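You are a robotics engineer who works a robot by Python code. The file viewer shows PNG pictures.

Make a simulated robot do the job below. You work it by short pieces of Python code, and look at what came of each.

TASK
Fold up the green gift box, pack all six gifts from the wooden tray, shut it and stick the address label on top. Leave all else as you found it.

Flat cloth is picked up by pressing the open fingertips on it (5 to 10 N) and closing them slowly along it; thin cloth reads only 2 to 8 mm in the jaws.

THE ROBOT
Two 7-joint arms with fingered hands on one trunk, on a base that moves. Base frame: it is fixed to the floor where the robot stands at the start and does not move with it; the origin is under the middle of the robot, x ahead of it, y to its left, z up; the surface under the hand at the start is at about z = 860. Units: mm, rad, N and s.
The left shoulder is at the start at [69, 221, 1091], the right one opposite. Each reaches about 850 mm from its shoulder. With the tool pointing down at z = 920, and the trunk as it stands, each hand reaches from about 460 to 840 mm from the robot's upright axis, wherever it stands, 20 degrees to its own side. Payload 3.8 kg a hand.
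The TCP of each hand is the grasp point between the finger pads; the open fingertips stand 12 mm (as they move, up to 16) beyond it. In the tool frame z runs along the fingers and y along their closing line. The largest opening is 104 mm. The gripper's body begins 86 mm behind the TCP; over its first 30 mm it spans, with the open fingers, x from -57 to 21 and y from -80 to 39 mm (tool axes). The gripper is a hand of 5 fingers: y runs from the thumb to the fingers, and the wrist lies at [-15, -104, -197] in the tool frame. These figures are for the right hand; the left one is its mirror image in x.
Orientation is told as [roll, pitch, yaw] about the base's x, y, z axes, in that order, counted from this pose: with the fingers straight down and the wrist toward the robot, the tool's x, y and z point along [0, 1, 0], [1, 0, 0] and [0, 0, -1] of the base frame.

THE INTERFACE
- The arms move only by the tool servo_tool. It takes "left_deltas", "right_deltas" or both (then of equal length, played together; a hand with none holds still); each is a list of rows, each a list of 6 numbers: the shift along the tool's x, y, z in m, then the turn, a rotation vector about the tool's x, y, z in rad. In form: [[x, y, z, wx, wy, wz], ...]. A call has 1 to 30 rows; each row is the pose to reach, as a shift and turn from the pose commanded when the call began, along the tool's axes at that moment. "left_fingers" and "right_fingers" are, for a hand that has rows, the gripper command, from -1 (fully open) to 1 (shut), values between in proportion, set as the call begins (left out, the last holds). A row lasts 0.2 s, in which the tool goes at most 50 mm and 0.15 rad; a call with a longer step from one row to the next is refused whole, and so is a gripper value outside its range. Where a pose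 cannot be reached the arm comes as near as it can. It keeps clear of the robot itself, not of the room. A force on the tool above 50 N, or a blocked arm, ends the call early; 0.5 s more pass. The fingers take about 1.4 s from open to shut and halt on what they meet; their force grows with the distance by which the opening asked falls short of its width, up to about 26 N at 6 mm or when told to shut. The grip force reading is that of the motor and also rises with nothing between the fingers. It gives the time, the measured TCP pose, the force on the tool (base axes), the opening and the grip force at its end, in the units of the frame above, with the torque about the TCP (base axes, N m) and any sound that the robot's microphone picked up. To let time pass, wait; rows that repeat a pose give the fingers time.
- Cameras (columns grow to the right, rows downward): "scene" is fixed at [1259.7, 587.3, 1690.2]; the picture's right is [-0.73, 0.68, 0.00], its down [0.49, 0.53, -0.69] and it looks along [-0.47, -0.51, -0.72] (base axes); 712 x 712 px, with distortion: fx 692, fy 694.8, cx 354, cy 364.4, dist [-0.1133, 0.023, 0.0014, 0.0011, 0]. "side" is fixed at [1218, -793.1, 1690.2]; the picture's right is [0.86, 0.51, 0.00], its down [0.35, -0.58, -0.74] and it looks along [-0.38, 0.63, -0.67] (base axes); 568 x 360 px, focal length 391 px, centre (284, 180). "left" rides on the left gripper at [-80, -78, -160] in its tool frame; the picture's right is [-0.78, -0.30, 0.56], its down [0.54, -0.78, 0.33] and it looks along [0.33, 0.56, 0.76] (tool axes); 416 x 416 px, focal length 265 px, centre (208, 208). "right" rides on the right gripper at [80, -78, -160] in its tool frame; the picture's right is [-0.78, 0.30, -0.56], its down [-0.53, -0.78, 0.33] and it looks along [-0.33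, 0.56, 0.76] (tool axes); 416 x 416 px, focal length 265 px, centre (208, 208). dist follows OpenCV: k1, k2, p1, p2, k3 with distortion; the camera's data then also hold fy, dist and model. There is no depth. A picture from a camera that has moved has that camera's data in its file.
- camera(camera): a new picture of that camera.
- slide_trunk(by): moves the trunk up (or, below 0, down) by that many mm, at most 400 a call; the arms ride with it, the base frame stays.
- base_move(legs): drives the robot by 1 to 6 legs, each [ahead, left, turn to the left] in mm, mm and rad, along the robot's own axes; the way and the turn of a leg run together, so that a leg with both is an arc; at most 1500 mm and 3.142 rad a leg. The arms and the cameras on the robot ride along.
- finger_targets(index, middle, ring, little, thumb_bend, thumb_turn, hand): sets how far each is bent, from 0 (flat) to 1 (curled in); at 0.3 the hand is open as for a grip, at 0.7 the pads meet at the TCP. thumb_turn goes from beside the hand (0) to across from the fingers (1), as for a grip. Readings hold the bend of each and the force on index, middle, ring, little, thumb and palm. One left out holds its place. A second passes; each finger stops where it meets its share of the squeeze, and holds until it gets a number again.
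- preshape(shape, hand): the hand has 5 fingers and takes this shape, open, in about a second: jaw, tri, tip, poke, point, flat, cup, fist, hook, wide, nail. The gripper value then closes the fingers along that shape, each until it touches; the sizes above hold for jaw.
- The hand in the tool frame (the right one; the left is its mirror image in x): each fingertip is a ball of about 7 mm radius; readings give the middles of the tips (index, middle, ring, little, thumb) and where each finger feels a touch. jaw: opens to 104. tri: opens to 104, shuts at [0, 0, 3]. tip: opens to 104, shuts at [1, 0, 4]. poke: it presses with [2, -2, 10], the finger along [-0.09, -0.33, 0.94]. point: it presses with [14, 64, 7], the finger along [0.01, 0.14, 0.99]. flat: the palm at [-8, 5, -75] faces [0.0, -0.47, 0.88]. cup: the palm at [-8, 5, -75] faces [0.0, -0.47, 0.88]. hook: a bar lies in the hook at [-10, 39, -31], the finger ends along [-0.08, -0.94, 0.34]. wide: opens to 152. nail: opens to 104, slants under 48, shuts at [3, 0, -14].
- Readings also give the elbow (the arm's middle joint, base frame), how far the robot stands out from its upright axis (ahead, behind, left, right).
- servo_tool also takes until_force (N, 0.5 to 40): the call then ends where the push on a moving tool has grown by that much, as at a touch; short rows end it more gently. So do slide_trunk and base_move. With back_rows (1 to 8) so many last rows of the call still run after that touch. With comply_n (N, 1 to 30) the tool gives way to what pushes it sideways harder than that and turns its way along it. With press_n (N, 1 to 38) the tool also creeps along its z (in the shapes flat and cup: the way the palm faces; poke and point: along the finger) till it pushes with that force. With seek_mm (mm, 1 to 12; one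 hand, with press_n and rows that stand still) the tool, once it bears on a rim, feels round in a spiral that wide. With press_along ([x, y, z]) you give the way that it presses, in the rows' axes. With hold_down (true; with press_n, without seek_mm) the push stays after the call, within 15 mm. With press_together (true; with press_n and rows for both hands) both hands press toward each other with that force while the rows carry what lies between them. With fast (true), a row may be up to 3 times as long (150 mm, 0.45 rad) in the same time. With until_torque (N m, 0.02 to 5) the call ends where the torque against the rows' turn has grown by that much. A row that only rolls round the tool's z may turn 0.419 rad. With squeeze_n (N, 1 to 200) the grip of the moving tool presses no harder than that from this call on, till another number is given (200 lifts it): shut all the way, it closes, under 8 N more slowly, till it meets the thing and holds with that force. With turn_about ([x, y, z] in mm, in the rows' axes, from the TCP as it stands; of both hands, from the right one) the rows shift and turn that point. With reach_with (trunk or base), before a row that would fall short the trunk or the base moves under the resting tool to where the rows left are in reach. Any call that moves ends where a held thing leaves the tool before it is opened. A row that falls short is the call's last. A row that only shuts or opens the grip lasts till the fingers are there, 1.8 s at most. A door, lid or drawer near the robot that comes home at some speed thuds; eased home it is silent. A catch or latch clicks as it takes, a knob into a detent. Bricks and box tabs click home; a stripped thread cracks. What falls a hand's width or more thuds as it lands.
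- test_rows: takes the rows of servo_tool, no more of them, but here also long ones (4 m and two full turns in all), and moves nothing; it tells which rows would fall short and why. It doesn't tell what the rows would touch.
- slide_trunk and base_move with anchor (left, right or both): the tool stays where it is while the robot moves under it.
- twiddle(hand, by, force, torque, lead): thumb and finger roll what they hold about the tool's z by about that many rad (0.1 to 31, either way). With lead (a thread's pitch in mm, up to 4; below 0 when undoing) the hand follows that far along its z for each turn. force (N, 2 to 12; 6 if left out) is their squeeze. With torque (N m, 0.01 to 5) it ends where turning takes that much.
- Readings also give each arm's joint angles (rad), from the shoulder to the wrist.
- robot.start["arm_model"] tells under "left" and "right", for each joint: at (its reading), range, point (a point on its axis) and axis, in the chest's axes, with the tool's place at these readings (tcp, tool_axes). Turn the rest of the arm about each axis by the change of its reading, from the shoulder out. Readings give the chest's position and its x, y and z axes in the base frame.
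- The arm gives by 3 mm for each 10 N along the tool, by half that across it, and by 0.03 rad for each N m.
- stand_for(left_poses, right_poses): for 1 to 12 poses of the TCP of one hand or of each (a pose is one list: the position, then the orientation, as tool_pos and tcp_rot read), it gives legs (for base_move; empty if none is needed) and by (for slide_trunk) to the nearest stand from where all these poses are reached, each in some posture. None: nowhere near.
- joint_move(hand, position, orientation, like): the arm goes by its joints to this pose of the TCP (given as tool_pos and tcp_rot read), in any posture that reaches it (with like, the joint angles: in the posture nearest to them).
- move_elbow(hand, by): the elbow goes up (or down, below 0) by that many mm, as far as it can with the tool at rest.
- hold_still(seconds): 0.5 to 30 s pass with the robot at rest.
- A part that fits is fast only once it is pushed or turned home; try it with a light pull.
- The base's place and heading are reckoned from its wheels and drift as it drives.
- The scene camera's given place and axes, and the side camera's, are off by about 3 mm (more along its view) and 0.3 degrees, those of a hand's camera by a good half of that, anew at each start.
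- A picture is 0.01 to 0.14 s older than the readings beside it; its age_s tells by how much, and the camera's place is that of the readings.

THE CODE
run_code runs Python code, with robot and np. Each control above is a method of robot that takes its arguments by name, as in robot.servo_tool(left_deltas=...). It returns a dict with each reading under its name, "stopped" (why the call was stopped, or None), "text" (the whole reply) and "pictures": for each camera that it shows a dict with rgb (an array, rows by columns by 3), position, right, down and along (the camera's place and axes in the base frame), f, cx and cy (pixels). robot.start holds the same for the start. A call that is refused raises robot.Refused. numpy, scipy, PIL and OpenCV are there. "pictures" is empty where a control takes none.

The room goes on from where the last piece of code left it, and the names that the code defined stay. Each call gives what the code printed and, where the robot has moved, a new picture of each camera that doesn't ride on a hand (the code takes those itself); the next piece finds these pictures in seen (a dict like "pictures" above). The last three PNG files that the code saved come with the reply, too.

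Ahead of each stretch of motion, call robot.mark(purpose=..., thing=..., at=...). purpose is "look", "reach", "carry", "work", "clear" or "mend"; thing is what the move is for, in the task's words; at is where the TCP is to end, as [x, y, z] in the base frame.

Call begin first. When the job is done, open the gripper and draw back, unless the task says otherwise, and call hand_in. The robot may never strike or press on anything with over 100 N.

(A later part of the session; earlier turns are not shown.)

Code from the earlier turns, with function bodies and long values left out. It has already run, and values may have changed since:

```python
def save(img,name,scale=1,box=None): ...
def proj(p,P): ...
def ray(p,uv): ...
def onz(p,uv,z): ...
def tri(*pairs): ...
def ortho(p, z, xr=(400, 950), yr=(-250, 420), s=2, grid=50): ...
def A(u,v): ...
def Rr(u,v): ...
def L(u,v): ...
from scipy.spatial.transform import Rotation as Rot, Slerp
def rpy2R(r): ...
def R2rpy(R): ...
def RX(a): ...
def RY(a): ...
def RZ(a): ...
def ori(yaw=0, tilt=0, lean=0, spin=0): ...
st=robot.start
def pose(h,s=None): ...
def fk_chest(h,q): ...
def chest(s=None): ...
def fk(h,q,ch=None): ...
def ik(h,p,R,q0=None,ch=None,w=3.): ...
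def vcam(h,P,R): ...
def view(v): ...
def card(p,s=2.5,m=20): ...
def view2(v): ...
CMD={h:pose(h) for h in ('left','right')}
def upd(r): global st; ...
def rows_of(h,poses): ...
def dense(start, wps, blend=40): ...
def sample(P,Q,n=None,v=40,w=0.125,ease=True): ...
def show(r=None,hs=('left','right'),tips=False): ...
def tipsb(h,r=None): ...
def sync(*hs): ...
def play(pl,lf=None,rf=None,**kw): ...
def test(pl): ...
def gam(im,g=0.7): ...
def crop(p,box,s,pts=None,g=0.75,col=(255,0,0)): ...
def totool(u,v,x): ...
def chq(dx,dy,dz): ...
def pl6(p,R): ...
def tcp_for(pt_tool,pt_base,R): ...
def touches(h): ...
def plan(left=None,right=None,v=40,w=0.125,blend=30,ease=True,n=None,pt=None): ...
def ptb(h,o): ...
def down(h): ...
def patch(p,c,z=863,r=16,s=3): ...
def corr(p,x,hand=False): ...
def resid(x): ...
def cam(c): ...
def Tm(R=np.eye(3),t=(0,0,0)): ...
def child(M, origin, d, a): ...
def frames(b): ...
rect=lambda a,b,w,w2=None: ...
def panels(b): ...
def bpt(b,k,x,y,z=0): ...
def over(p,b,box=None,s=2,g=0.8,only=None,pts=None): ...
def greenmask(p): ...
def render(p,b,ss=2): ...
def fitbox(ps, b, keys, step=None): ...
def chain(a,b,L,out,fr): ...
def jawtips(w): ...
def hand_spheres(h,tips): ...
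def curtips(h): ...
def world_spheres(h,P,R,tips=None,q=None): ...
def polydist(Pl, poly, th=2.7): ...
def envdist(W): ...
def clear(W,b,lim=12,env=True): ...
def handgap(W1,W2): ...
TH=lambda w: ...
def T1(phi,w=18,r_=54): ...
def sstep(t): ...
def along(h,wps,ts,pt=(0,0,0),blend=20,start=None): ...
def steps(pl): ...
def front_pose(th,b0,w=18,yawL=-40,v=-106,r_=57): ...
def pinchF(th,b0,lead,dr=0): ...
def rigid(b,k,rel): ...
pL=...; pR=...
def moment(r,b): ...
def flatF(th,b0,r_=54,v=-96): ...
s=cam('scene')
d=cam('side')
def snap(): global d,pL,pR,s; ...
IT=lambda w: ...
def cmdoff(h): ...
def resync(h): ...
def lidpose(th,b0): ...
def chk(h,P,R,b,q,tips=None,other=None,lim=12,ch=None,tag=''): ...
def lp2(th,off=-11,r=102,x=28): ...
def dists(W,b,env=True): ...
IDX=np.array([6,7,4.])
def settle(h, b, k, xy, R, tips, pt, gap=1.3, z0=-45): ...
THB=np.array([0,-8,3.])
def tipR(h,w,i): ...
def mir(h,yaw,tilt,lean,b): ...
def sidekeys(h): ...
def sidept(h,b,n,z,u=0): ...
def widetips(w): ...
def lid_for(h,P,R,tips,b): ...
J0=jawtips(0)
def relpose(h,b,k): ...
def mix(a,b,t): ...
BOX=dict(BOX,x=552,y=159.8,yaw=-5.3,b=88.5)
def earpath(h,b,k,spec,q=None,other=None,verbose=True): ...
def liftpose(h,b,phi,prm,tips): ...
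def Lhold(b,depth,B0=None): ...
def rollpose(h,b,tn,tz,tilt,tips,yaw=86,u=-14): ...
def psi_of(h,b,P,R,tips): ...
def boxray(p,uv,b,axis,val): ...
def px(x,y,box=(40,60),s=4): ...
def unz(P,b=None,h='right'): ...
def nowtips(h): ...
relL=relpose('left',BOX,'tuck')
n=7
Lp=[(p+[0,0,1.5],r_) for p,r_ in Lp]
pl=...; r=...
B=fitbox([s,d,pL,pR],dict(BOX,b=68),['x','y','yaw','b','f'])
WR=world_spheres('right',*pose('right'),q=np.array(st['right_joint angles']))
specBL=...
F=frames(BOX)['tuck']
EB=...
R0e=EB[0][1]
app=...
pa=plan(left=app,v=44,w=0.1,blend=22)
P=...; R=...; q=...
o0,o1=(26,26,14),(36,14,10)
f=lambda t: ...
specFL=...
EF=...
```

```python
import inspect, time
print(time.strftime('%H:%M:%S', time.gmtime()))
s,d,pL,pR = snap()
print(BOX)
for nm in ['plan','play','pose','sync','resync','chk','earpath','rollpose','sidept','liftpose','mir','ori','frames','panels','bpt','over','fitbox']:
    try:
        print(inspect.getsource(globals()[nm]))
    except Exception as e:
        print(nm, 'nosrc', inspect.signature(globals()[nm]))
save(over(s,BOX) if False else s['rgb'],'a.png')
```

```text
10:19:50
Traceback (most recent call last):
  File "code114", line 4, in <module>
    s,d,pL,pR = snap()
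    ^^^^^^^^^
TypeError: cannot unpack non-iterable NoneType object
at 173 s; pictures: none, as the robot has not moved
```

```python
print(BOX)
import types
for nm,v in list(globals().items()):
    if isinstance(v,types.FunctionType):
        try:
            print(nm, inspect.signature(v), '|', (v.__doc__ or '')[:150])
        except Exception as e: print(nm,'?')
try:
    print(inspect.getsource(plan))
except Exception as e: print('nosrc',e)
save(s['rgb'],'a.png'); save(d['rgb'],'b.png')
```

```text
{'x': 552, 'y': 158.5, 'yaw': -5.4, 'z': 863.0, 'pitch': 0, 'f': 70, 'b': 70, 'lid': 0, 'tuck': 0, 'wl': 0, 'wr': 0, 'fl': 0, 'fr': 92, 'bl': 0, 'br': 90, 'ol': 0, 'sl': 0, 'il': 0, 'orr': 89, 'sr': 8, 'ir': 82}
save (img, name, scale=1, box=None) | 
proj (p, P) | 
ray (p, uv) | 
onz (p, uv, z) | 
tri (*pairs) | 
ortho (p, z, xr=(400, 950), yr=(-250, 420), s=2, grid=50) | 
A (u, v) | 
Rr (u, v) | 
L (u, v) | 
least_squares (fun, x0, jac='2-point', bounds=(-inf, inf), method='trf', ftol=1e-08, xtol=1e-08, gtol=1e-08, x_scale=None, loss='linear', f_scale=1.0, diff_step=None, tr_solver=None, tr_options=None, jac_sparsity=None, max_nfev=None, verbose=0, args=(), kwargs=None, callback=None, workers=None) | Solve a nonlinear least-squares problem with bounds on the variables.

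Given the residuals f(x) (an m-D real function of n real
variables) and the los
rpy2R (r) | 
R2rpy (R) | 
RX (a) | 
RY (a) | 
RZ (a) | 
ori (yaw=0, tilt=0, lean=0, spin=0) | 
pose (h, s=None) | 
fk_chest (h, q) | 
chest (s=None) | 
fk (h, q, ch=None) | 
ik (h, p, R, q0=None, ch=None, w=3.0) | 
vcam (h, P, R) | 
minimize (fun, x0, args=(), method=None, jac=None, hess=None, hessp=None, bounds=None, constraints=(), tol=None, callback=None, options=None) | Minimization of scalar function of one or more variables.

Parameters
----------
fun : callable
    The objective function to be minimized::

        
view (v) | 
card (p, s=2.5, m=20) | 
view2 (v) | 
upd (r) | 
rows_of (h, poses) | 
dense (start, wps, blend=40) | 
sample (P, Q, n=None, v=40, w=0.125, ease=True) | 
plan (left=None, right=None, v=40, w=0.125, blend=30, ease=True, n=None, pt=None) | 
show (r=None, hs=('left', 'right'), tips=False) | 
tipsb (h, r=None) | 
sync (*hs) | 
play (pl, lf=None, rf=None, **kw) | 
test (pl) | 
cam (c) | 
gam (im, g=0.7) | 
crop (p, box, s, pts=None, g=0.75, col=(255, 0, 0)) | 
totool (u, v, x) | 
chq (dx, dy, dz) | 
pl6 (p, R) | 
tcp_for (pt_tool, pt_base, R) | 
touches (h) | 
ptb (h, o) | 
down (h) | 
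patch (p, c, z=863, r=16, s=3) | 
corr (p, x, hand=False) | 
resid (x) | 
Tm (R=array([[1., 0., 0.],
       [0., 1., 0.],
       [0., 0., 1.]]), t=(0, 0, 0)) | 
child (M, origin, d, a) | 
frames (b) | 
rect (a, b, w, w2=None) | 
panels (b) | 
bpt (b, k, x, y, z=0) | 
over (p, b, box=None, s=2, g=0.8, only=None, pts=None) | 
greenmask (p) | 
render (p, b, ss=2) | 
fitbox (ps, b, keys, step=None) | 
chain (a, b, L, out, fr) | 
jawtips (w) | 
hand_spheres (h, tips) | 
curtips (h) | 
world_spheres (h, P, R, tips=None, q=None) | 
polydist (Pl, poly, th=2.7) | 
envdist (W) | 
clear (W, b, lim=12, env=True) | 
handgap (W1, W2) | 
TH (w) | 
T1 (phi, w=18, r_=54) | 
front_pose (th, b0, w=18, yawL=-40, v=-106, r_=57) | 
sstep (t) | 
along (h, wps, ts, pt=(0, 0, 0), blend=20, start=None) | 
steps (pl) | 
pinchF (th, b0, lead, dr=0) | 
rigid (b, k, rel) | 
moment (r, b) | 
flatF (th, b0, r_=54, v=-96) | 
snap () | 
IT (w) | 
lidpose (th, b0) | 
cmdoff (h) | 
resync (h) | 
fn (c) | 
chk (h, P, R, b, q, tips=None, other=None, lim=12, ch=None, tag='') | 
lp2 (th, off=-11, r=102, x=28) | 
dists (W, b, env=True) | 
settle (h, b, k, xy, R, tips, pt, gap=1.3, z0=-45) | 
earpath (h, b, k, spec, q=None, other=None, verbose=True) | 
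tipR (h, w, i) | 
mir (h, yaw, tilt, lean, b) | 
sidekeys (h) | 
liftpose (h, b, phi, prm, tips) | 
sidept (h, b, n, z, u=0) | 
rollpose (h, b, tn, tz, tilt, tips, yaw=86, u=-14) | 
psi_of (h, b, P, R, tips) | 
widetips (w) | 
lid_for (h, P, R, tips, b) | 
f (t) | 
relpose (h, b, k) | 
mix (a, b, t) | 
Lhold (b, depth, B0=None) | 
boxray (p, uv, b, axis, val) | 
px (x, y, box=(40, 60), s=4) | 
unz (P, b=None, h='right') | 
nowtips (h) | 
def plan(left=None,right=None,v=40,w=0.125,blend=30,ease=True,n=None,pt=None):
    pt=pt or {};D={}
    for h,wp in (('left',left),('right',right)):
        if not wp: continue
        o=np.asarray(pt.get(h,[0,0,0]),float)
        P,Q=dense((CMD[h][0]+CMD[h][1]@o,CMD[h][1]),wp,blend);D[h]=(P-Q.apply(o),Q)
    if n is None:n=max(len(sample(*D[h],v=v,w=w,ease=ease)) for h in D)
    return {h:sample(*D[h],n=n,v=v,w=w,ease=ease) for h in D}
at 173 s; pictures: a.png, b.png
```

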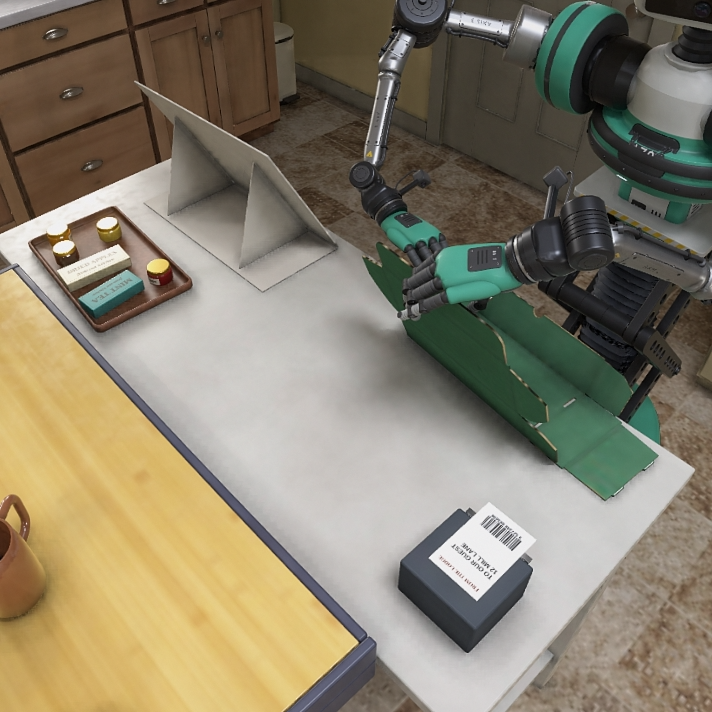

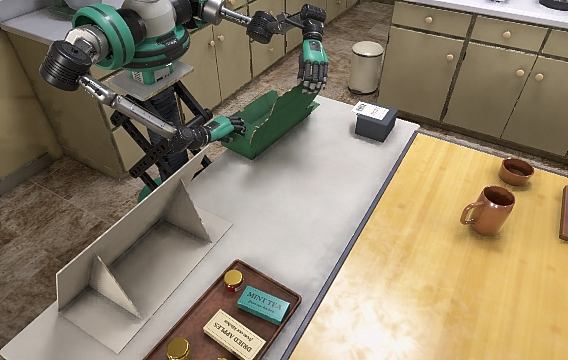

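```python
print(st['text'])
q=np.array(st['left_joint angles'])
print(type(pa), len(pa['left']) if isinstance(pa,dict) else len(pa))
rows=pa['left'] if isinstance(pa,dict) else pa
for i,(P,R) in enumerate(rows):
    q=chk('left',P,R,BOX,q,jawtips(62),WR,tag=f'{i}')
for i,(P,R) in enumerate(EB): print('EB',P.round(0),np.round(R2rpy(R),2))
for i,(P,R) in enumerate(EF): print('EF',P.round(0),np.round(R2rpy(R),2))
over(s,BOX,(340,200,700,520),2.5)
```

```text
t: 173.1
left_tool_pos: [710.1, 163.7, 1091.8]
left_tcp_rot: [-0.258, -0.186, -0.798]
left_ft_force: [-0.1, 0.3, 0.0]
left_ft_torque: [0.03, -0.02, -0.02]
left_grip_width: 62.4
left_grip_force: 0.1
left_shape: jaw
left_bend: [0.46, 0.47, 0.47, 0.3, 0.45, 0.99]
left_finger forces: [0.1, 0.0, 0.1, 0.0, 0.1, 0.0]
left_fingertips: [[-5.8, 38.1, 3.9], [10.8, 37.7, 4.4], [26.8, 37.9, -1.2], [43.0, 57.6, -19.0], [-0.1, -37.6, 3.1]]
left_joint angles: [1.34, 0.267, -0.682, 1.094, 1.288, -1.3, -0.185]
left_elbow: [387.8, 430.1, 1122.0]
right_tool_pos: [531.7, 8.2, 925.2]
right_tcp_rot: [-0.026, -0.563, 1.441]
right_ft_force: [0.0, -1.2, 12.1]
right_ft_torque: [0.48, -0.22, -0.01]
right_grip_width: 43.0
right_grip_force: 5.9
right_shape: fingers
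right_bend: [0.33, 0.41, 0.46, 0.46, 0.75, 1.0]
right_finger forces: [0.0, 9.0, 2.6, 0.0, 0.1, 0.0]
right_fingertips: [[6.2, 53.1, 3.8], [-10.5, 45.5, 4.4], [-27.5, 38.5, 1.6], [-42.8, 41.4, -12.3], [-0.7, -4.2, 2.0]]
right_touch: [-, [-8.0, 46.3, 12.3], [-28.8, 39.5, 8.2], -, -]
right_joint angles: [-1.052, 2.208, 0.532, 1.705, 0.384, 0.801, 0.909]
right_elbow: [285.6, -296.6, 1239.0]
left joints allow a turn about the tool's z of: [0.524, -1.92]
trunk travel left (down, up): [-266.0, 191.0]
robot x, y, heading: [73.4, 150.8, -0.005]
stands out: [722.0, 374.0, 357.0, 525.0]
chest position: [67.3, 151.7, 1192.7]
chest axes: [[0.9954, -0.0033, -0.0958], [0.0033, 1.0, 0.0], [0.0958, -0.0003, 0.9954]]
<class 'dict'> 13
0 [ 717.  167. 1110.] ik 0.0 0.0 m 0.62 [ 1.4   0.25 -0.67  1.03  1.3  -1.32 -0.2 ] gap 222 | 
1 [ 725.  191. 1132.] ik 0.0 0.0 m 0.63 [ 1.44  0.27 -0.65  0.99  1.31 -1.35 -0.21] gap 252 | 
2 [ 726.  234. 1134.] ik 0.0 0.0 m 0.63 [ 1.39  0.36 -0.61  1.07  1.32 -1.35 -0.17] gap 281 | 
3 [ 728.  277. 1134.] ik 0.0 0.0 m 0.63 [ 1.35  0.45 -0.57  1.12  1.33 -1.35 -0.14] gap 312 | 
4 [ 725.  315. 1118.] ik 0.0 0.0 m 0.67 [ 1.26  0.54 -0.51  1.19  1.36 -1.31 -0.13] gap 333 | 
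5 [ 721.  351. 1094.] ik 0.0 0.0 m 0.72 [ 1.14  0.62 -0.45  1.26  1.39 -1.26 -0.14] gap 350 | 
6 [ 717.  386. 1069.] ik 0.0 0.0 m 0.78 [ 1.03  0.68 -0.38  1.29  1.43 -1.2  -0.17] gap 370 | 
7 [ 714.  399. 1031.] ik 0.0 0.0 m 0.86 [ 0.91  0.7  -0.34  1.31  1.45 -1.12 -0.21] gap 372 | 
8 [713. 397. 988.] ik 0.0 0.0 m 0.94 [ 0.81  0.69 -0.33  1.32  1.46 -1.03 -0.25] gap 365 | 
9 [712. 391. 946.] ik 0.0 0.0 m 1.02 [ 0.73  0.66 -0.32  1.3   1.46 -0.96 -0.3 ] gap 360 | 
10 [714. 364. 913.] ik 0.0 0.0 m 0.98 [ 0.7   0.61 -0.35  1.29  1.43 -0.88 -0.32] gap 340 | 
11 [712. 339. 898.] ik 0.0 0.0 m 0.94 [ 0.68  0.57 -0.38  1.31  1.38 -0.84 -0.28] gap 314 | thumb-bl:3
12 [710. 326. 895.] ik 0.0 0.0 m 0.93 [ 0.67  0.56 -0.39  1.33  1.35 -0.82 -0.25] gap 302 | thumb-bl:-5
EB [700. 324. 895.] [-0.48 -0.34 -0.3 ]
EB [675. 337. 894.] [-0.47 -0.35 -0.27]
EB [638. 336. 896.] [-0.45 -0.35 -0.21]
EB [608. 321. 899.] [-0.41 -0.35 -0.14]
EB [591. 310. 901.] [-0.37 -0.33 -0.09]
EB [590. 288. 901.] [-0.37 -0.29 -0.02]
EB [596. 266. 898.] [-0.37 -0.29  0.09]
EF [444. 355. 882.] [-0.27 -0.44 -0.43]
EF [475. 363. 888.] [-0.26 -0.42 -0.46]
EF [505. 354. 892.] [-0.25 -0.39 -0.5 ]
EF [524. 336. 896.] [-0.23 -0.35 -0.55]
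EF [529. 319. 900.] [-0.21 -0.32 -0.58]
EF [532. 295. 904.] [-0.2  -0.28 -0.63]
EF [524. 270. 903.] [-0.18 -0.24 -0.68]
at 173 s; pictures: none, as the robot has not moved
```

```python
P0,R0=CMD['left'];print(cmdoff('left').round(1),cmdoff('right').round(1))
old=pa['left']
first=[(P0+[9,2,29],old[0][1]),(P0+[14,26,50],old[1][1]),(old[2][0]+[0,0,10],old[2][1]),(old[3][0]+[0,0,3],old[3][1])]
app=first+old[4:11]
seq=[CMD['left']]+app
for i in range(0,4):
    for f_ in (0,.25,.5,.75):
        t=(i+f_)*.2;w=max(62-74*t,3)
        P=seq[i][0]*(1-f_)+seq[i+1][0]*f_;R=seq[i][1]
        print(round(t,2),round(w),clear(world_spheres('left',P,R,jawtips(w)),BOX,20))
q=np.array(st['left_joint angles'])
for a,(P,R) in zip([0,25,55,80,100,120,141],EB):
    best=None
    for aa in np.arange(-5,150,1.):
        D=dists(world_spheres('left',P,R,J0),dict(BOX,bl=aa),False)['bl'].min()
        Fi=np.linalg.inv(frames(dict(BOX,bl=aa))['bl']);z=(Fi@np.r_[P,1])[2]
        if D>1.2 and z<0: best=aa;break
    q=chk('left',P,R,dict(BOX,bl=best),q,J0,WR,tag=f'{best}')
save(over(s,BOX,(340,200,700,520),2.5),'a.png');save(over(pL,BOX,None,2),'b.png');save(over(pR,BOX,None,2),'c.png')
```

```text
[15.5 16.9 -7.8] [-16.2  26.1  -5. ]
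0.0 62 thumb-tuck:13 idx-tuck:14
0.05 58 thumb-tuck:12 idx-tuck:15
0.1 55 thumb-tuck:11 idx-tuck:13
0.15 51 thumb-tuck:11 idx-tuck:14
0.2 47 thumb-tuck:10 idx-tuck:17
0.25 44 thumb-tuck:10 idx-tuck:19
0.3 40 thumb-tuck:10
0.35 36 thumb-tuck:12
0.4 32 thumb-tuck:15
0.45 29 thumb-tuck:15
0.5 25 thumb-tuck:15
0.55 21 thumb-tuck:16
0.6 18 thumb-tuck:16
0.65 14 thumb-tuck:15
0.7 10 thumb-tuck:16
0.75 6 thumb-tuck:17 idx-tuck:18
1.0 [700. 324. 895.] ik 0.0 0.0 m 0.94 [ 0.63  0.57 -0.37  1.38  1.33 -0.83 -0.23] gap 299 | thumb-bl:1 palm-wl:10
23.0 [675. 337. 894.] ik 0.0 0.0 m 0.95 [ 0.51  0.64 -0.33  1.53  1.28 -0.79 -0.14] gap 300 | thumb-bl:1 palm-wl:9
46.0 [638. 336. 896.] ik 0.0 0.0 m 0.73 [ 0.34  0.69 -0.26  1.76  1.11 -0.76  0.07] gap 285 | thumb-bl:1
71.0 [608. 321. 899.] ik 0.0 0.0 m 0.53 [ 0.19  0.64 -0.19  1.96  0.81 -0.79  0.29] gap 262 | idx-bl:2 thumb-bl:2
91.0 [591. 310. 901.] ik 0.0 0.0 m 0.42 [ 0.15  0.58 -0.19  2.06  0.62 -0.89  0.42] gap 246 | idx-bl:2 thumb-bl:7
116.0 [590. 288. 901.] ik 0.0 0.0 m 0.39 [ 0.17  0.49 -0.24  2.09  0.43 -1.    0.54] gap 221 | idx-bl:2 thumb-bl:11
142.0 [596. 266. 898.] ik 0.0 0.0 m 0.4 [ 0.19  0.37 -0.3   2.09  0.21 -1.05  0.65] gap 188 | idx-bl:2 mid-bl:6
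at 173 s; pictures: scene, side, a.png, b.png, c.png
```

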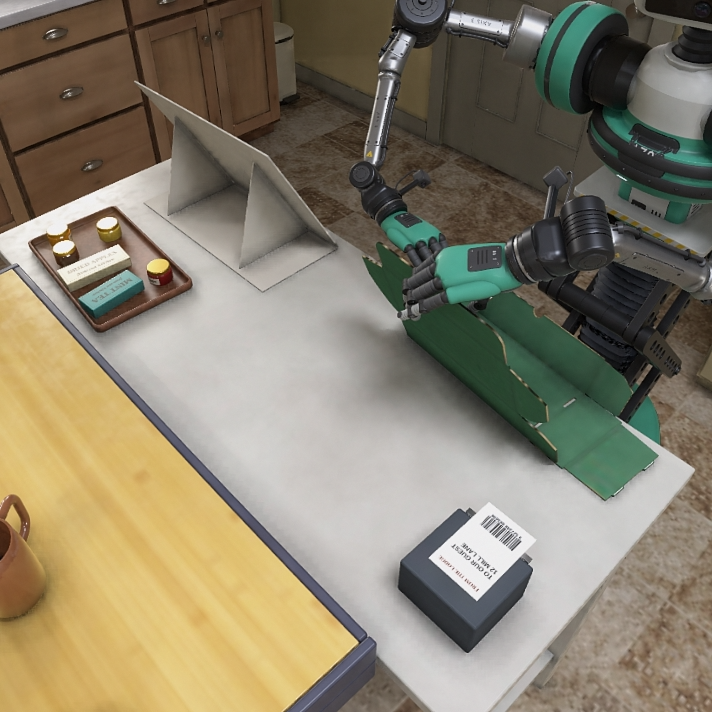

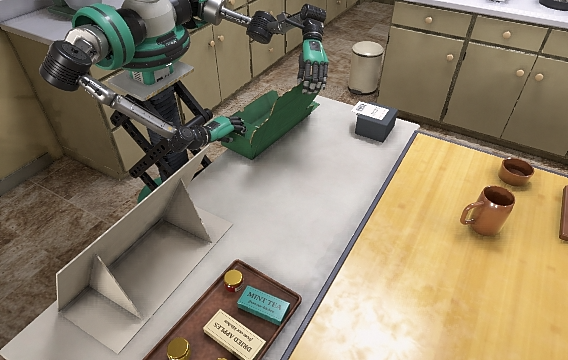

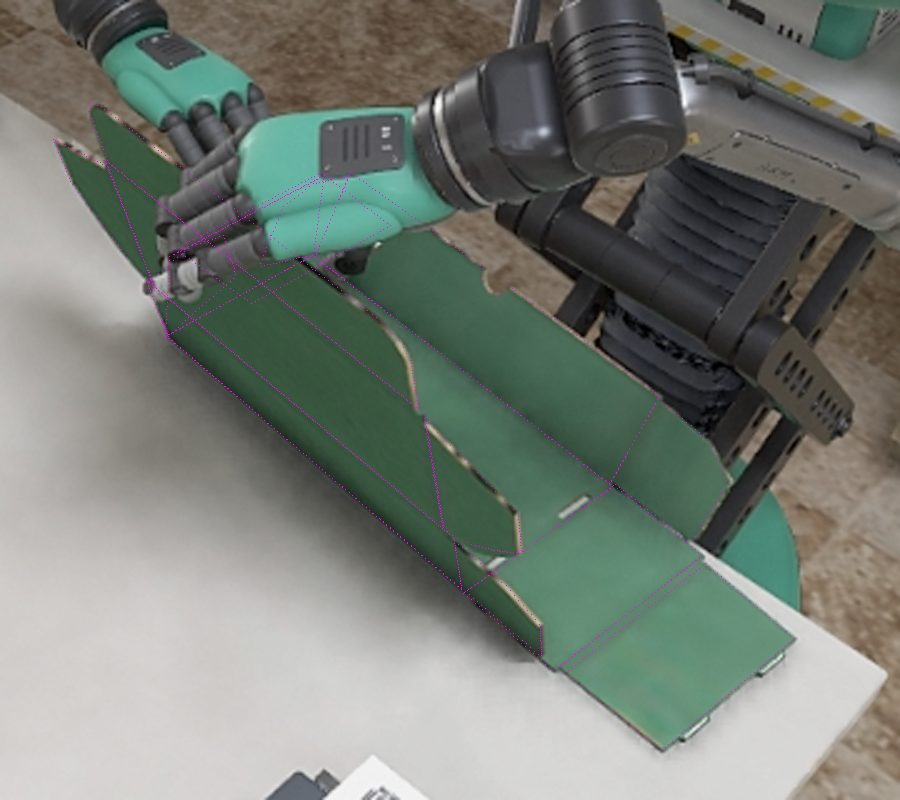

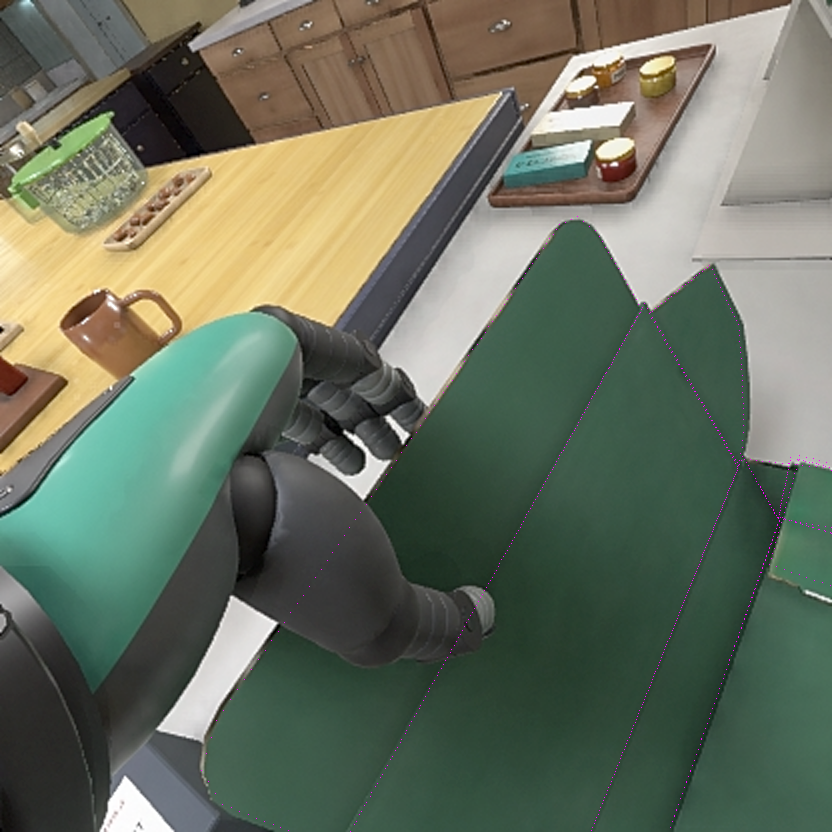

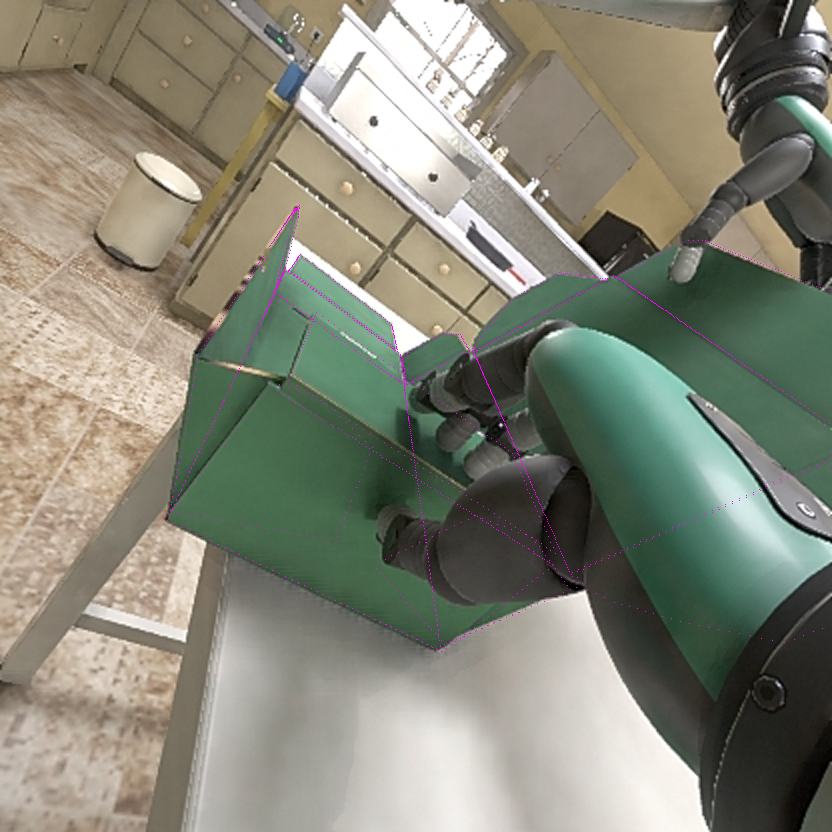

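```python
print(robot.test_rows(left_deltas=[[0]*6])['text'])
print(tipsb('left').round(1), CMD['left'][0].round(1), np.round(R2rpy(CMD['left'][1]),3))
print(robot.test_rows(right_deltas=[[0]*6])['text'])
print(tipsb('right').round(1), CMD['right'][0].round(1), np.round(R2rpy(CMD['right'][1]),3))
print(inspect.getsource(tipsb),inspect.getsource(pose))
```

```text
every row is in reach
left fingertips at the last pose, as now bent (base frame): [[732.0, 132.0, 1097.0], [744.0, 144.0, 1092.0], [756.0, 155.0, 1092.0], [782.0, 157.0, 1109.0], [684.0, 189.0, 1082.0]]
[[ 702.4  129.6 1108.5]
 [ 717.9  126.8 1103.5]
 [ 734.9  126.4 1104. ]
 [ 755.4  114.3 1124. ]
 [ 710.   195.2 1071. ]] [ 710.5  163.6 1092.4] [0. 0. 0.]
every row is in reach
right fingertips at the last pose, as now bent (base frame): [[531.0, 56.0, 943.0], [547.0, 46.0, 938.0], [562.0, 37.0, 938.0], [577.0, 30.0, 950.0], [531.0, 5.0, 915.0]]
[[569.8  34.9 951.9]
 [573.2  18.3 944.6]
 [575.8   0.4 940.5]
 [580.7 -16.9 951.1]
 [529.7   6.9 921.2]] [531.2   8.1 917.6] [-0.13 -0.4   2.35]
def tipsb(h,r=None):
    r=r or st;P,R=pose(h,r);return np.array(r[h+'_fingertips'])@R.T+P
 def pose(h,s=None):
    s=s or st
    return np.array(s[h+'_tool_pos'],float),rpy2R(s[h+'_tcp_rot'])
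at 173 s; pictures: scene, side
```

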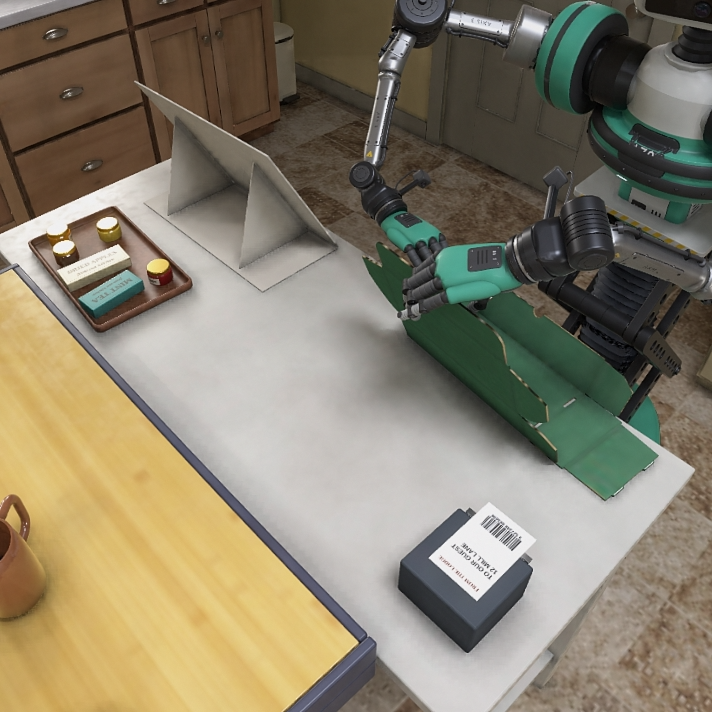

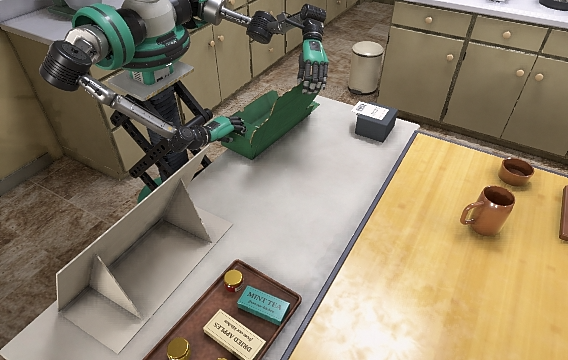

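```python
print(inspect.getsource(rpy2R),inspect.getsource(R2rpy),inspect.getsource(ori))
R0=np.array([[0,1,0],[1,0,0],[0,0,-1.]]).T
import dis
used=set()
def gl(c):
    for i in dis.get_instructions(c):
        if i.opname=='LOAD_GLOBAL': used.add(i.argval)
    for k in c.co_consts:
        if hasattr(k,'co_code'): gl(k)
for nm_ in ['ori','pose','upd','dense','sample','show','tipsb','sync','play','test','cam','crop','tcp_for','touches','down','child','frames','rect','panels','bpt','over','fitbox','render','greenmask','jawtips','hand_spheres','curtips','world_spheres','envdist','clear','along','steps','snap','resync','chk','dists','settle','earpath','tipR','mir','sidekeys','liftpose','sidept','rollpose','psi_of','widetips','unz','nowtips','ik','fk','fk_chest','chest','chq','boxray','tri','rpy2R','R2rpy','corr','proj','ray','onz','ortho','chain','polydist','vcam','plan','rows_of']:
    gl(globals()[nm_].__code__)
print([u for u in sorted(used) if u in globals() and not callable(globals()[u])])
print(cmdoff('left').round(1),cmdoff('right').round(1),np.round(R2rpy(CMD['left'][1]),3),np.round(R2rpy(CMD['right'][1]),3))
```

```text
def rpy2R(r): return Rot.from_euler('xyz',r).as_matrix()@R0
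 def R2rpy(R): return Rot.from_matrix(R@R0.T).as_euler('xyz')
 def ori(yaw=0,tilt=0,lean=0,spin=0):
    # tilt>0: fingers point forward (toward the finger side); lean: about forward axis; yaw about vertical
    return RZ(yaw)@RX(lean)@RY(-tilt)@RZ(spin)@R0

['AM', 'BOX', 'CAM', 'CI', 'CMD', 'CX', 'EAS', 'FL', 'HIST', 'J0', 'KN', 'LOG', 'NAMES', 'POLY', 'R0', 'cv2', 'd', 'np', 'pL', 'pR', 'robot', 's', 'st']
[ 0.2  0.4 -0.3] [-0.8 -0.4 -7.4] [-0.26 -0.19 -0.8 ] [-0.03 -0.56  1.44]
at 173 s; pictures: scene, side
```

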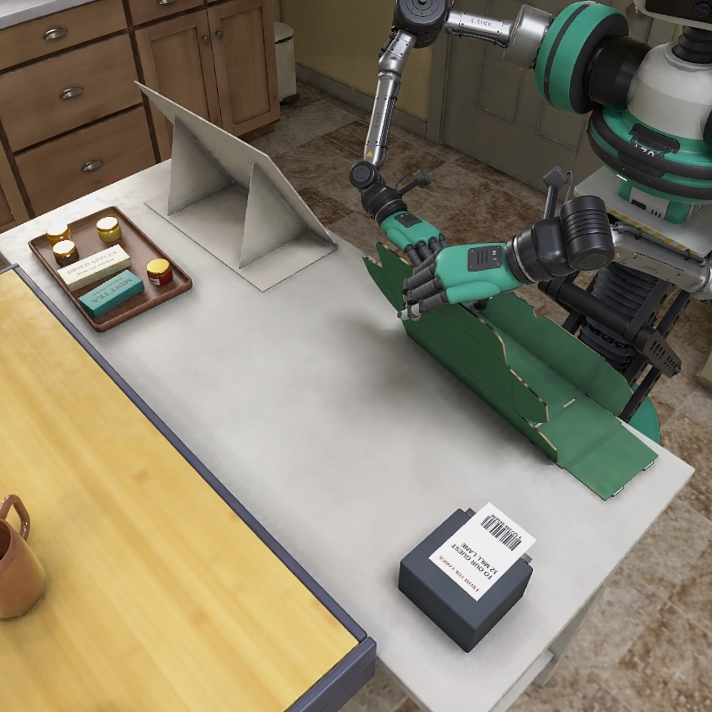

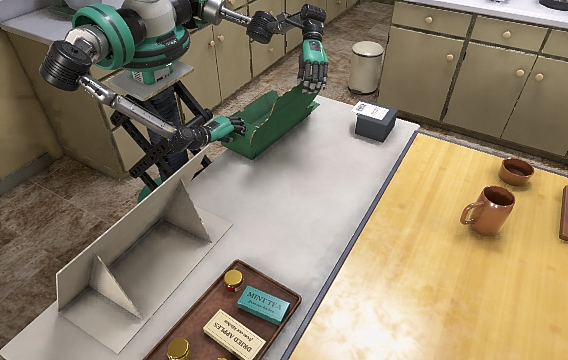

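```python
_play=play
def play(pl,lf=None,rf=None,**kw):
    assert np.allclose(R0,np.array([[0,1,0],[1,0,0],[0,0,-1.]]))
    return _play(pl,lf,rf,**kw)
pl={'left':app+old[11:13]}
steps(pl)
q=np.array(st['left_joint angles'])
for i in (7,9,10,11,12): q=chk('left',*pl['left'][i],BOX,q,J0,WR,lim=20)
robot.mark(purpose='reach',thing='left back ear of the gift box',at=[float(v) for v in pl['left'][-1][0].round(0)])
r=play(pl,lf=0.95);show(r,tips=True);snap()
save(over(pL,BOX,None,2),'b.png')
```

```text
left max step 44.3 0.076
 [ 714.  399. 1031.] ik 0.0 0.0 m 0.82 [ 0.89  0.66 -0.28  1.31  1.4  -1.15 -0.21] gap 371 | 
 [712. 391. 946.] ik 0.0 0.0 m 0.98 [ 0.72  0.62 -0.26  1.3   1.41 -0.99 -0.31] gap 358 | 
 [714. 364. 913.] ik 0.0 0.0 m 0.94 [ 0.68  0.56 -0.29  1.29  1.38 -0.92 -0.32] gap 338 | 
 [712. 339. 898.] ik 0.0 0.0 m 0.9 [ 0.66  0.53 -0.32  1.31  1.33 -0.88 -0.29] gap 314 | thumb-bl:16
 [710. 326. 895.] ik 0.0 0.0 m 0.89 [ 0.65  0.52 -0.33  1.33  1.3  -0.86 -0.27] gap 302 | thumb-bl:10 palm-wl:17 ring-table:20
t 177.0 stopped None | sound []
  left pos [711.0, 327.7, 897.1] rot [-0.48, -0.337, -0.305] F [-0.1, 0.0, 0.6] w 4.4 ff [0.1, 0.0, 0.0, 0.1, 0.0, 0.1] q [ 0.69  0.58 -0.42  1.33  1.36 -0.82 -0.24] elb [273. 524. 997.]
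    bend [0.69, 0.68, 0.69, 0.69, 0.68, 1.0] tips(base) [[717.1, 318.0, 899.1], [724.3, 332.0, 892.2], [729.7, 346.1, 888.3], [736.6, 365.0, 892.2], [702.5, 328.7, 890.7]]
  right pos [531.3, 8.5, 925.0] rot [-0.025, -0.564, 1.439] F [-0.3, -0.3, 10.4] w 44.0 ff [0.0, 8.5, 2.7, 0.0, 0.0, 0.0] q [-1.05  2.21  0.53  1.71  0.38  0.8   0.91] elb [ 286. -297. 1239.]
    bend [0.32, 0.41, 0.46, 0.46, 0.75, 1.0] tips(base) [[532.4, 57.6, 950.7], [548.2, 47.1, 945.4], [562.9, 37.6, 944.8], [577.1, 30.5, 958.4], [531.7, 5.9, 921.1]]
at 177 s; pictures: scene, side, b.png
```

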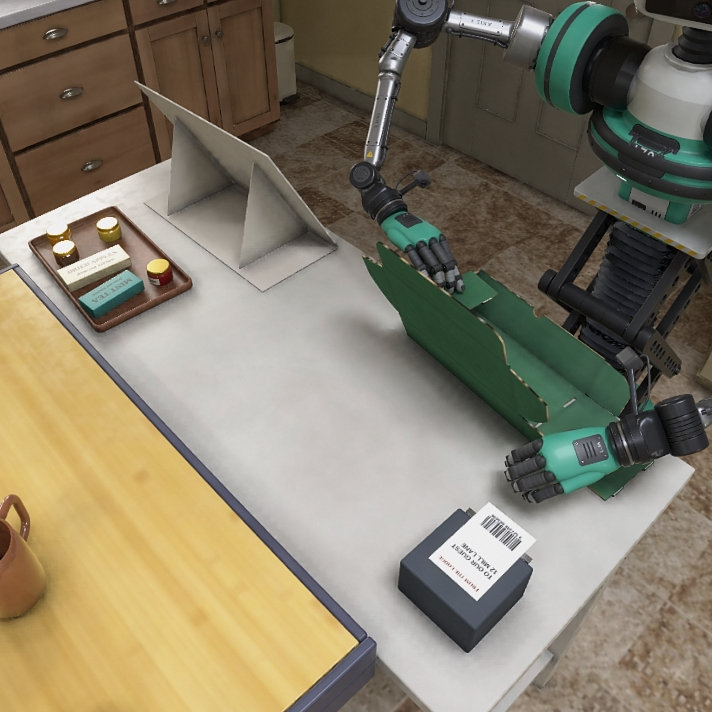

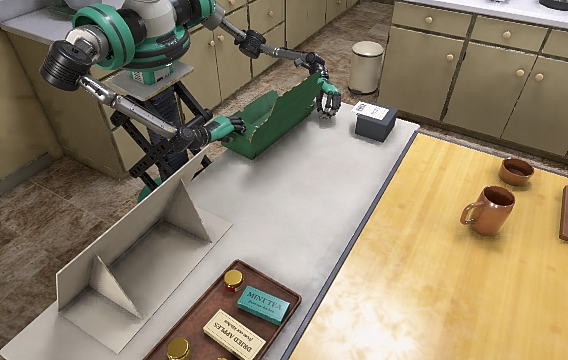

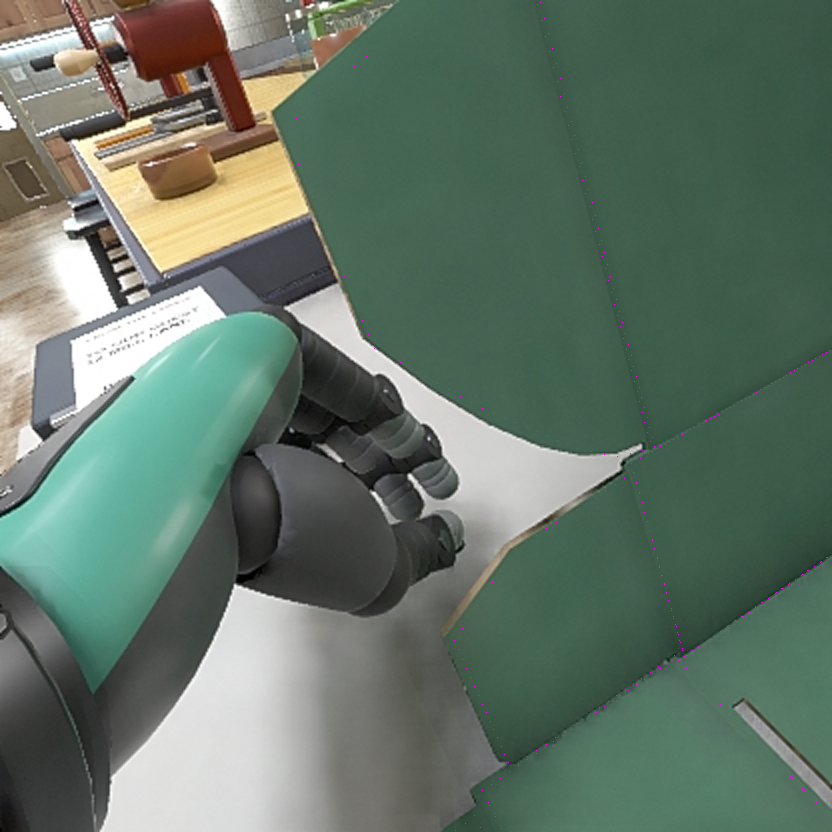

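```python
pl=plan(left=EB,v=16,blend=10);pl['left'].append(pl['left'][-1]);steps(pl);print(len(pl['left']))
robot.mark(purpose='work',thing='left back ear of the gift box (fold in)',at=[float(v) for v in EB[-1][0].round(0)])
r=play(pl);show(r,tips=True);snap()
BOX['bl']=141
save(over(pL,BOX,None,2),'b.png');save(over(s,BOX,(340,200,700,520),2.5),'a.png')
```

```text
left max step 15.2 0.063
14
t 180.3 stopped None | sound []
  left pos [594.4, 268.7, 899.7] rot [-0.365, -0.29, 0.087] F [-0.8, 1.7, 0.5] w 3.2 ff [0.8, 0.0, 0.0, 0.0, 0.0, 0.0] q [ 0.23  0.48 -0.37  2.09  0.22 -1.04  0.77] elb [173. 498. 930.]
    bend [0.7, 0.68, 0.69, 0.69, 0.69, 1.0] tips(base) [[603.0, 262.3, 901.4], [604.4, 278.7, 895.2], [603.3, 294.0, 892.9], [602.1, 313.5, 899.0], [585.8, 266.8, 893.6]]
  right pos [532.4, 7.6, 924.3] rot [-0.023, -0.562, 1.436] F [0.9, -1.6, 10.3] w 41.9 ff [0.0, 7.0, 3.9, 0.0, 0.1, 0.0] q [-1.05  2.21  0.53  1.7   0.38  0.8   0.92] elb [ 287. -301. 1244.]
    bend [0.35, 0.4, 0.45, 0.46, 0.75, 1.0] tips(base) [[531.3, 55.4, 947.9], [548.3, 46.9, 945.5], [563.1, 37.5, 944.5], [578.3, 29.6, 957.6], [532.8, 5.0, 920.4]]
at 180 s; pictures: scene, side, b.png, a.png
```

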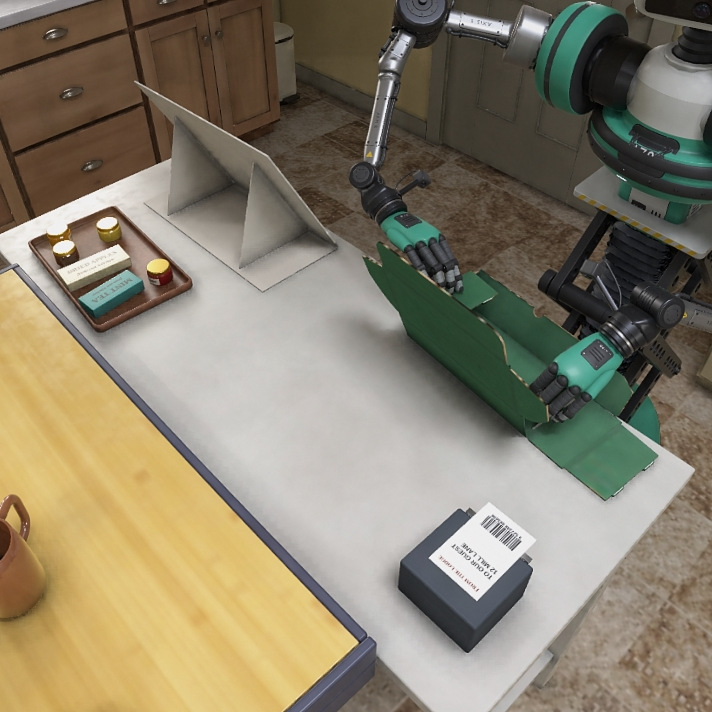

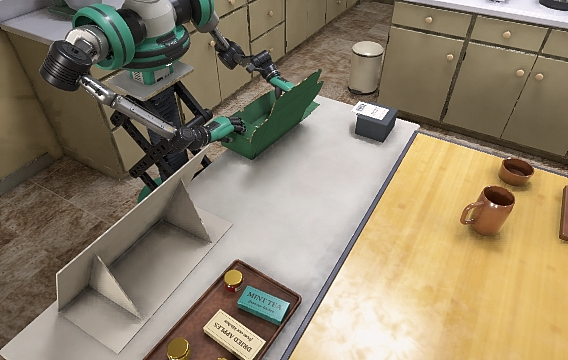

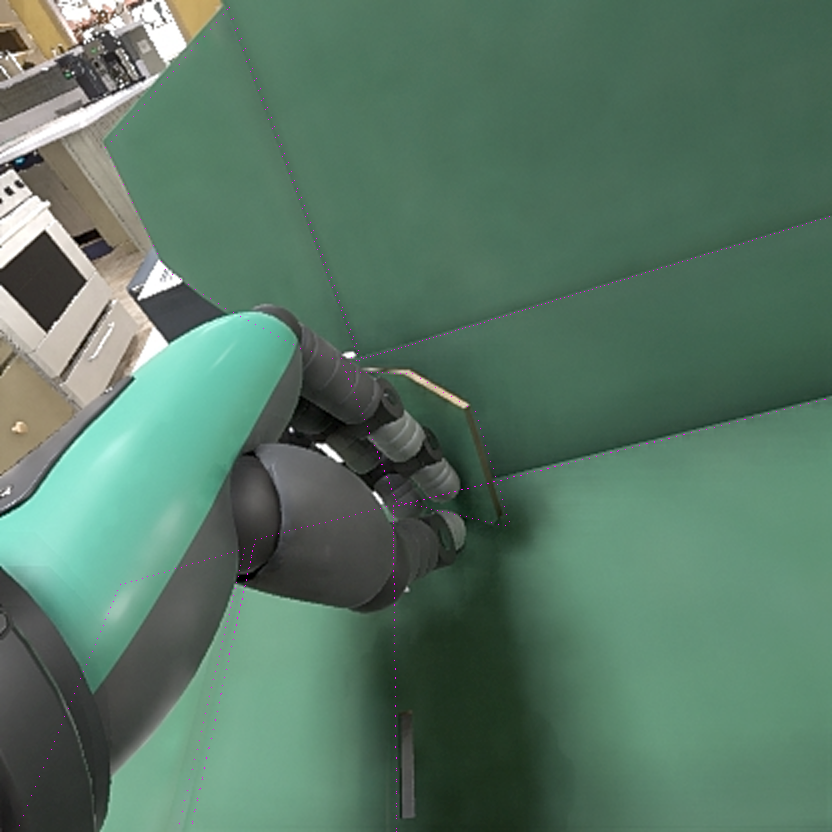

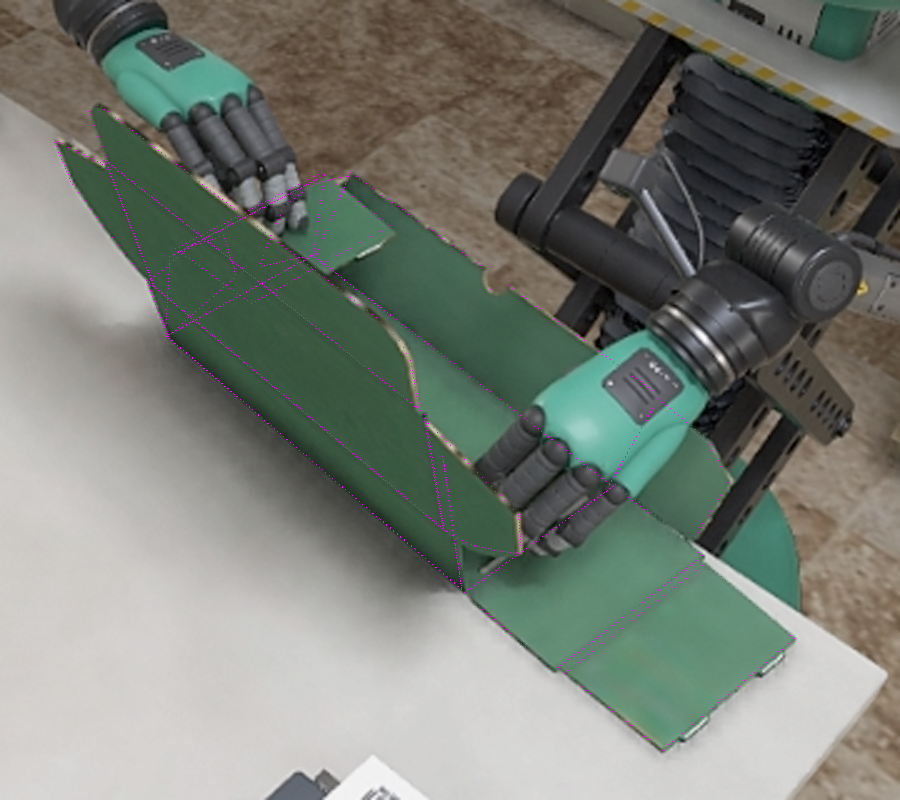

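```python
BOX['bl']=74
def mixR(a,b_,t): return Slerp([0,1],Rot.from_matrix([a,b_]))([t]).as_matrix()[0]
wps=[(EB[5][0]+[-2,4,0],EB[5][1]),(EB[4][0]+[-6,12,1],EB[4][1]),(np.array([560,365,900.]),mixR(EB[4][1],EF[0][1],.4)),(np.array([500,405,895.]),mixR(EB[4][1],EF[0][1],.8)),(EF[0][0]+[-4,38,6],EF[0][1]),(EF[0][0]+[-9,16,3],EF[0][1]),(EF[0][0]+[-6,0,2],EF[0][1])]
pl=plan(left=wps,v=30,blend=14);steps(pl)
q=np.array(st['left_joint angles'])
for i,(P,R) in enumerate(pl['left']): q=chk('left',P,R,BOX,q,J0,WR,lim=16,tag=str(i))
for P,R in EF:
    best=None
    for aa in np.arange(-5,150,1.):
        D=dists(world_spheres('left',P,R,J0),dict(BOX,fl=aa),False)['fl'].min()
        z=(np.linalg.inv(frames(dict(BOX,fl=aa))['fl'])@np.r_[P,1])[2]
        if D>1.2 and z<0: best=aa;break
    q=chk('left',P,R,dict(BOX,fl=best),q,J0,WR,tag=f'{best}')
pf=pl
```

```text
left max step 29.5 0.083
0 [592. 279. 900.] ik 0.0 0.0 m 0.39 [ 0.21  0.54 -0.34  2.09  0.33 -0.99  0.72] gap 206 | mid-bl:-8 ring-bl:-6 lit-bl:8 idx-bl:15
1 [587. 303. 901.] ik 0.0 0.0 m 0.39 [ 0.18  0.66 -0.28  2.09  0.53 -0.89  0.61] gap 239 | idx-bl:-4 mid-bl:-4 thumb-bl:2 ring-bl:12
2 [579. 332. 901.] ik 0.0 0.0 m 0.4 [ 0.11  0.79 -0.21  2.08  0.72 -0.76  0.48] gap 264 | idx-bl:4 thumb-bl:13
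3 [564. 357. 900.] ik 0.0 0.0 m 0.4 [ 0.01  0.92 -0.14  2.09  0.92 -0.63  0.34] gap 286 | 
4 [543. 376. 899.] ik 0.0 0.0 m 0.37 [-0.15  1.04 -0.04  2.11  1.11 -0.51  0.19] gap 303 | 
5 [518. 393. 897.] ik 0.0 0.0 m 0.34 [-0.35  1.06  0.14  2.14  1.32 -0.47 -0.05] gap 318 | 
6 [492. 403. 894.] ik 0.0 0.0 m 0.31 [-0.51  0.98  0.29  2.18  1.48 -0.52 -0.3 ] gap 330 | 
7 [463. 398. 891.] ik 0.0 0.0 m 0.24 [-0.64  0.9   0.38  2.24  1.52 -0.54 -0.41] gap 329 | 
8 [439. 384. 887.] ik 0.0 0.0 m 0.17 [-0.72  0.85  0.4   2.31  1.51 -0.53 -0.47] gap 322 | 
9 [437. 364. 884.] ik 0.0 0.0 m 0.14 [-0.69  0.84  0.33  2.34  1.38 -0.51 -0.36] gap 303 | mid-fl:9 ring-fl:12
10 [438. 355. 884.] ik 0.0 0.0 m 0.13 [-0.66  0.84  0.3   2.35  1.32 -0.51 -0.31] gap 295 | ring-fl:4 mid-fl:5
4.0 [444. 355. 882.] ik 0.0 0.0 m 0.15 [-0.63  0.85  0.27  2.33  1.31 -0.51 -0.3 ] gap 293 | mid-fl:2 ring-fl:3
27.0 [475. 363. 888.] ik 0.0 0.0 m 0.24 [-0.47  0.92  0.2   2.24  1.35 -0.56 -0.27] gap 293 | mid-fl:2
46.0 [505. 354. 892.] ik 0.0 0.0 m 0.32 [-0.23  0.94  0.05  2.16  1.3  -0.64 -0.21] gap 279 | mid-fl:1 idx-fl:2
72.0 [524. 336. 896.] ik 0.0 0.0 m 0.37 [-0.03  0.92 -0.09  2.11  1.25 -0.75 -0.16] gap 259 | idx-fl:2 mid-fl:8
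91.0 [529. 319. 900.] ik 0.0 0.0 m 0.38 [ 0.08  0.89 -0.17  2.1   1.2  -0.82 -0.12] gap 240 | idx-fl:2 mid-fl:11
115.0 [532. 295. 904.] ik 0.0 0.0 m 0.39 [ 0.2   0.84 -0.27  2.1   1.13 -0.91 -0.07] gap 215 | idx-fl:1 thumb-fl:8 lit-bl:12
144.0 [524. 270. 903.] ik 0.0 0.0 m 0.37 [ 0.27  0.8  -0.35  2.11  1.06 -0.98 -0.03] gap 188 | thumb-fl:2 idx-fl:5
at 180 s; pictures: none, as the robot has not moved
```

```python
robot.mark(purpose='reach',thing='left front ear of the gift box',at=[float(v) for v in pf['left'][-1][0].round(0)])
r=play(pf);show(r,tips=True);snap()
save(over(pL,BOX,None,2),'b.png');save(over(s,BOX,(340,200,712,520),2.5),'a.png')
```

```text
t 183.2 stopped None | sound []
  left pos [437.8, 355.9, 884.9] rot [-0.265, -0.435, -0.429] F [0.0, 0.0, 0.4] w 2.4 ff [0.0, 0.0, 0.1, 0.1, 0.1, 0.0] q [-0.8   1.04  0.35  2.37  1.29 -0.33 -0.16] elb [  17.  627. 1078.]
    bend [0.68, 0.68, 0.69, 0.69, 0.69, 1.0] tips(base) [[443.7, 346.2, 886.7], [451.8, 360.2, 882.9], [458.3, 374.4, 882.1], [465.0, 392.0, 889.9], [430.5, 358.3, 877.5]]
  right pos [532.3, 7.6, 924.1] rot [-0.021, -0.563, 1.435] F [1.0, 0.2, 11.2] w 34.1 ff [2.2, 8.5, 0.7, 0.0, 0.1, 0.0] q [-1.04  2.21  0.53  1.71  0.38  0.8   0.92] elb [ 285. -296. 1247.]
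    bend [0.41, 0.41, 0.46, 0.46, 0.75, 1.0] tips(base) [[532.7, 48.7, 944.4], [550.0, 45.9, 944.5], [563.8, 37.1, 945.3], [578.2, 29.6, 957.4], [532.7, 5.0, 920.2]]
at 183 s; pictures: scene, side, b.png, a.png
```

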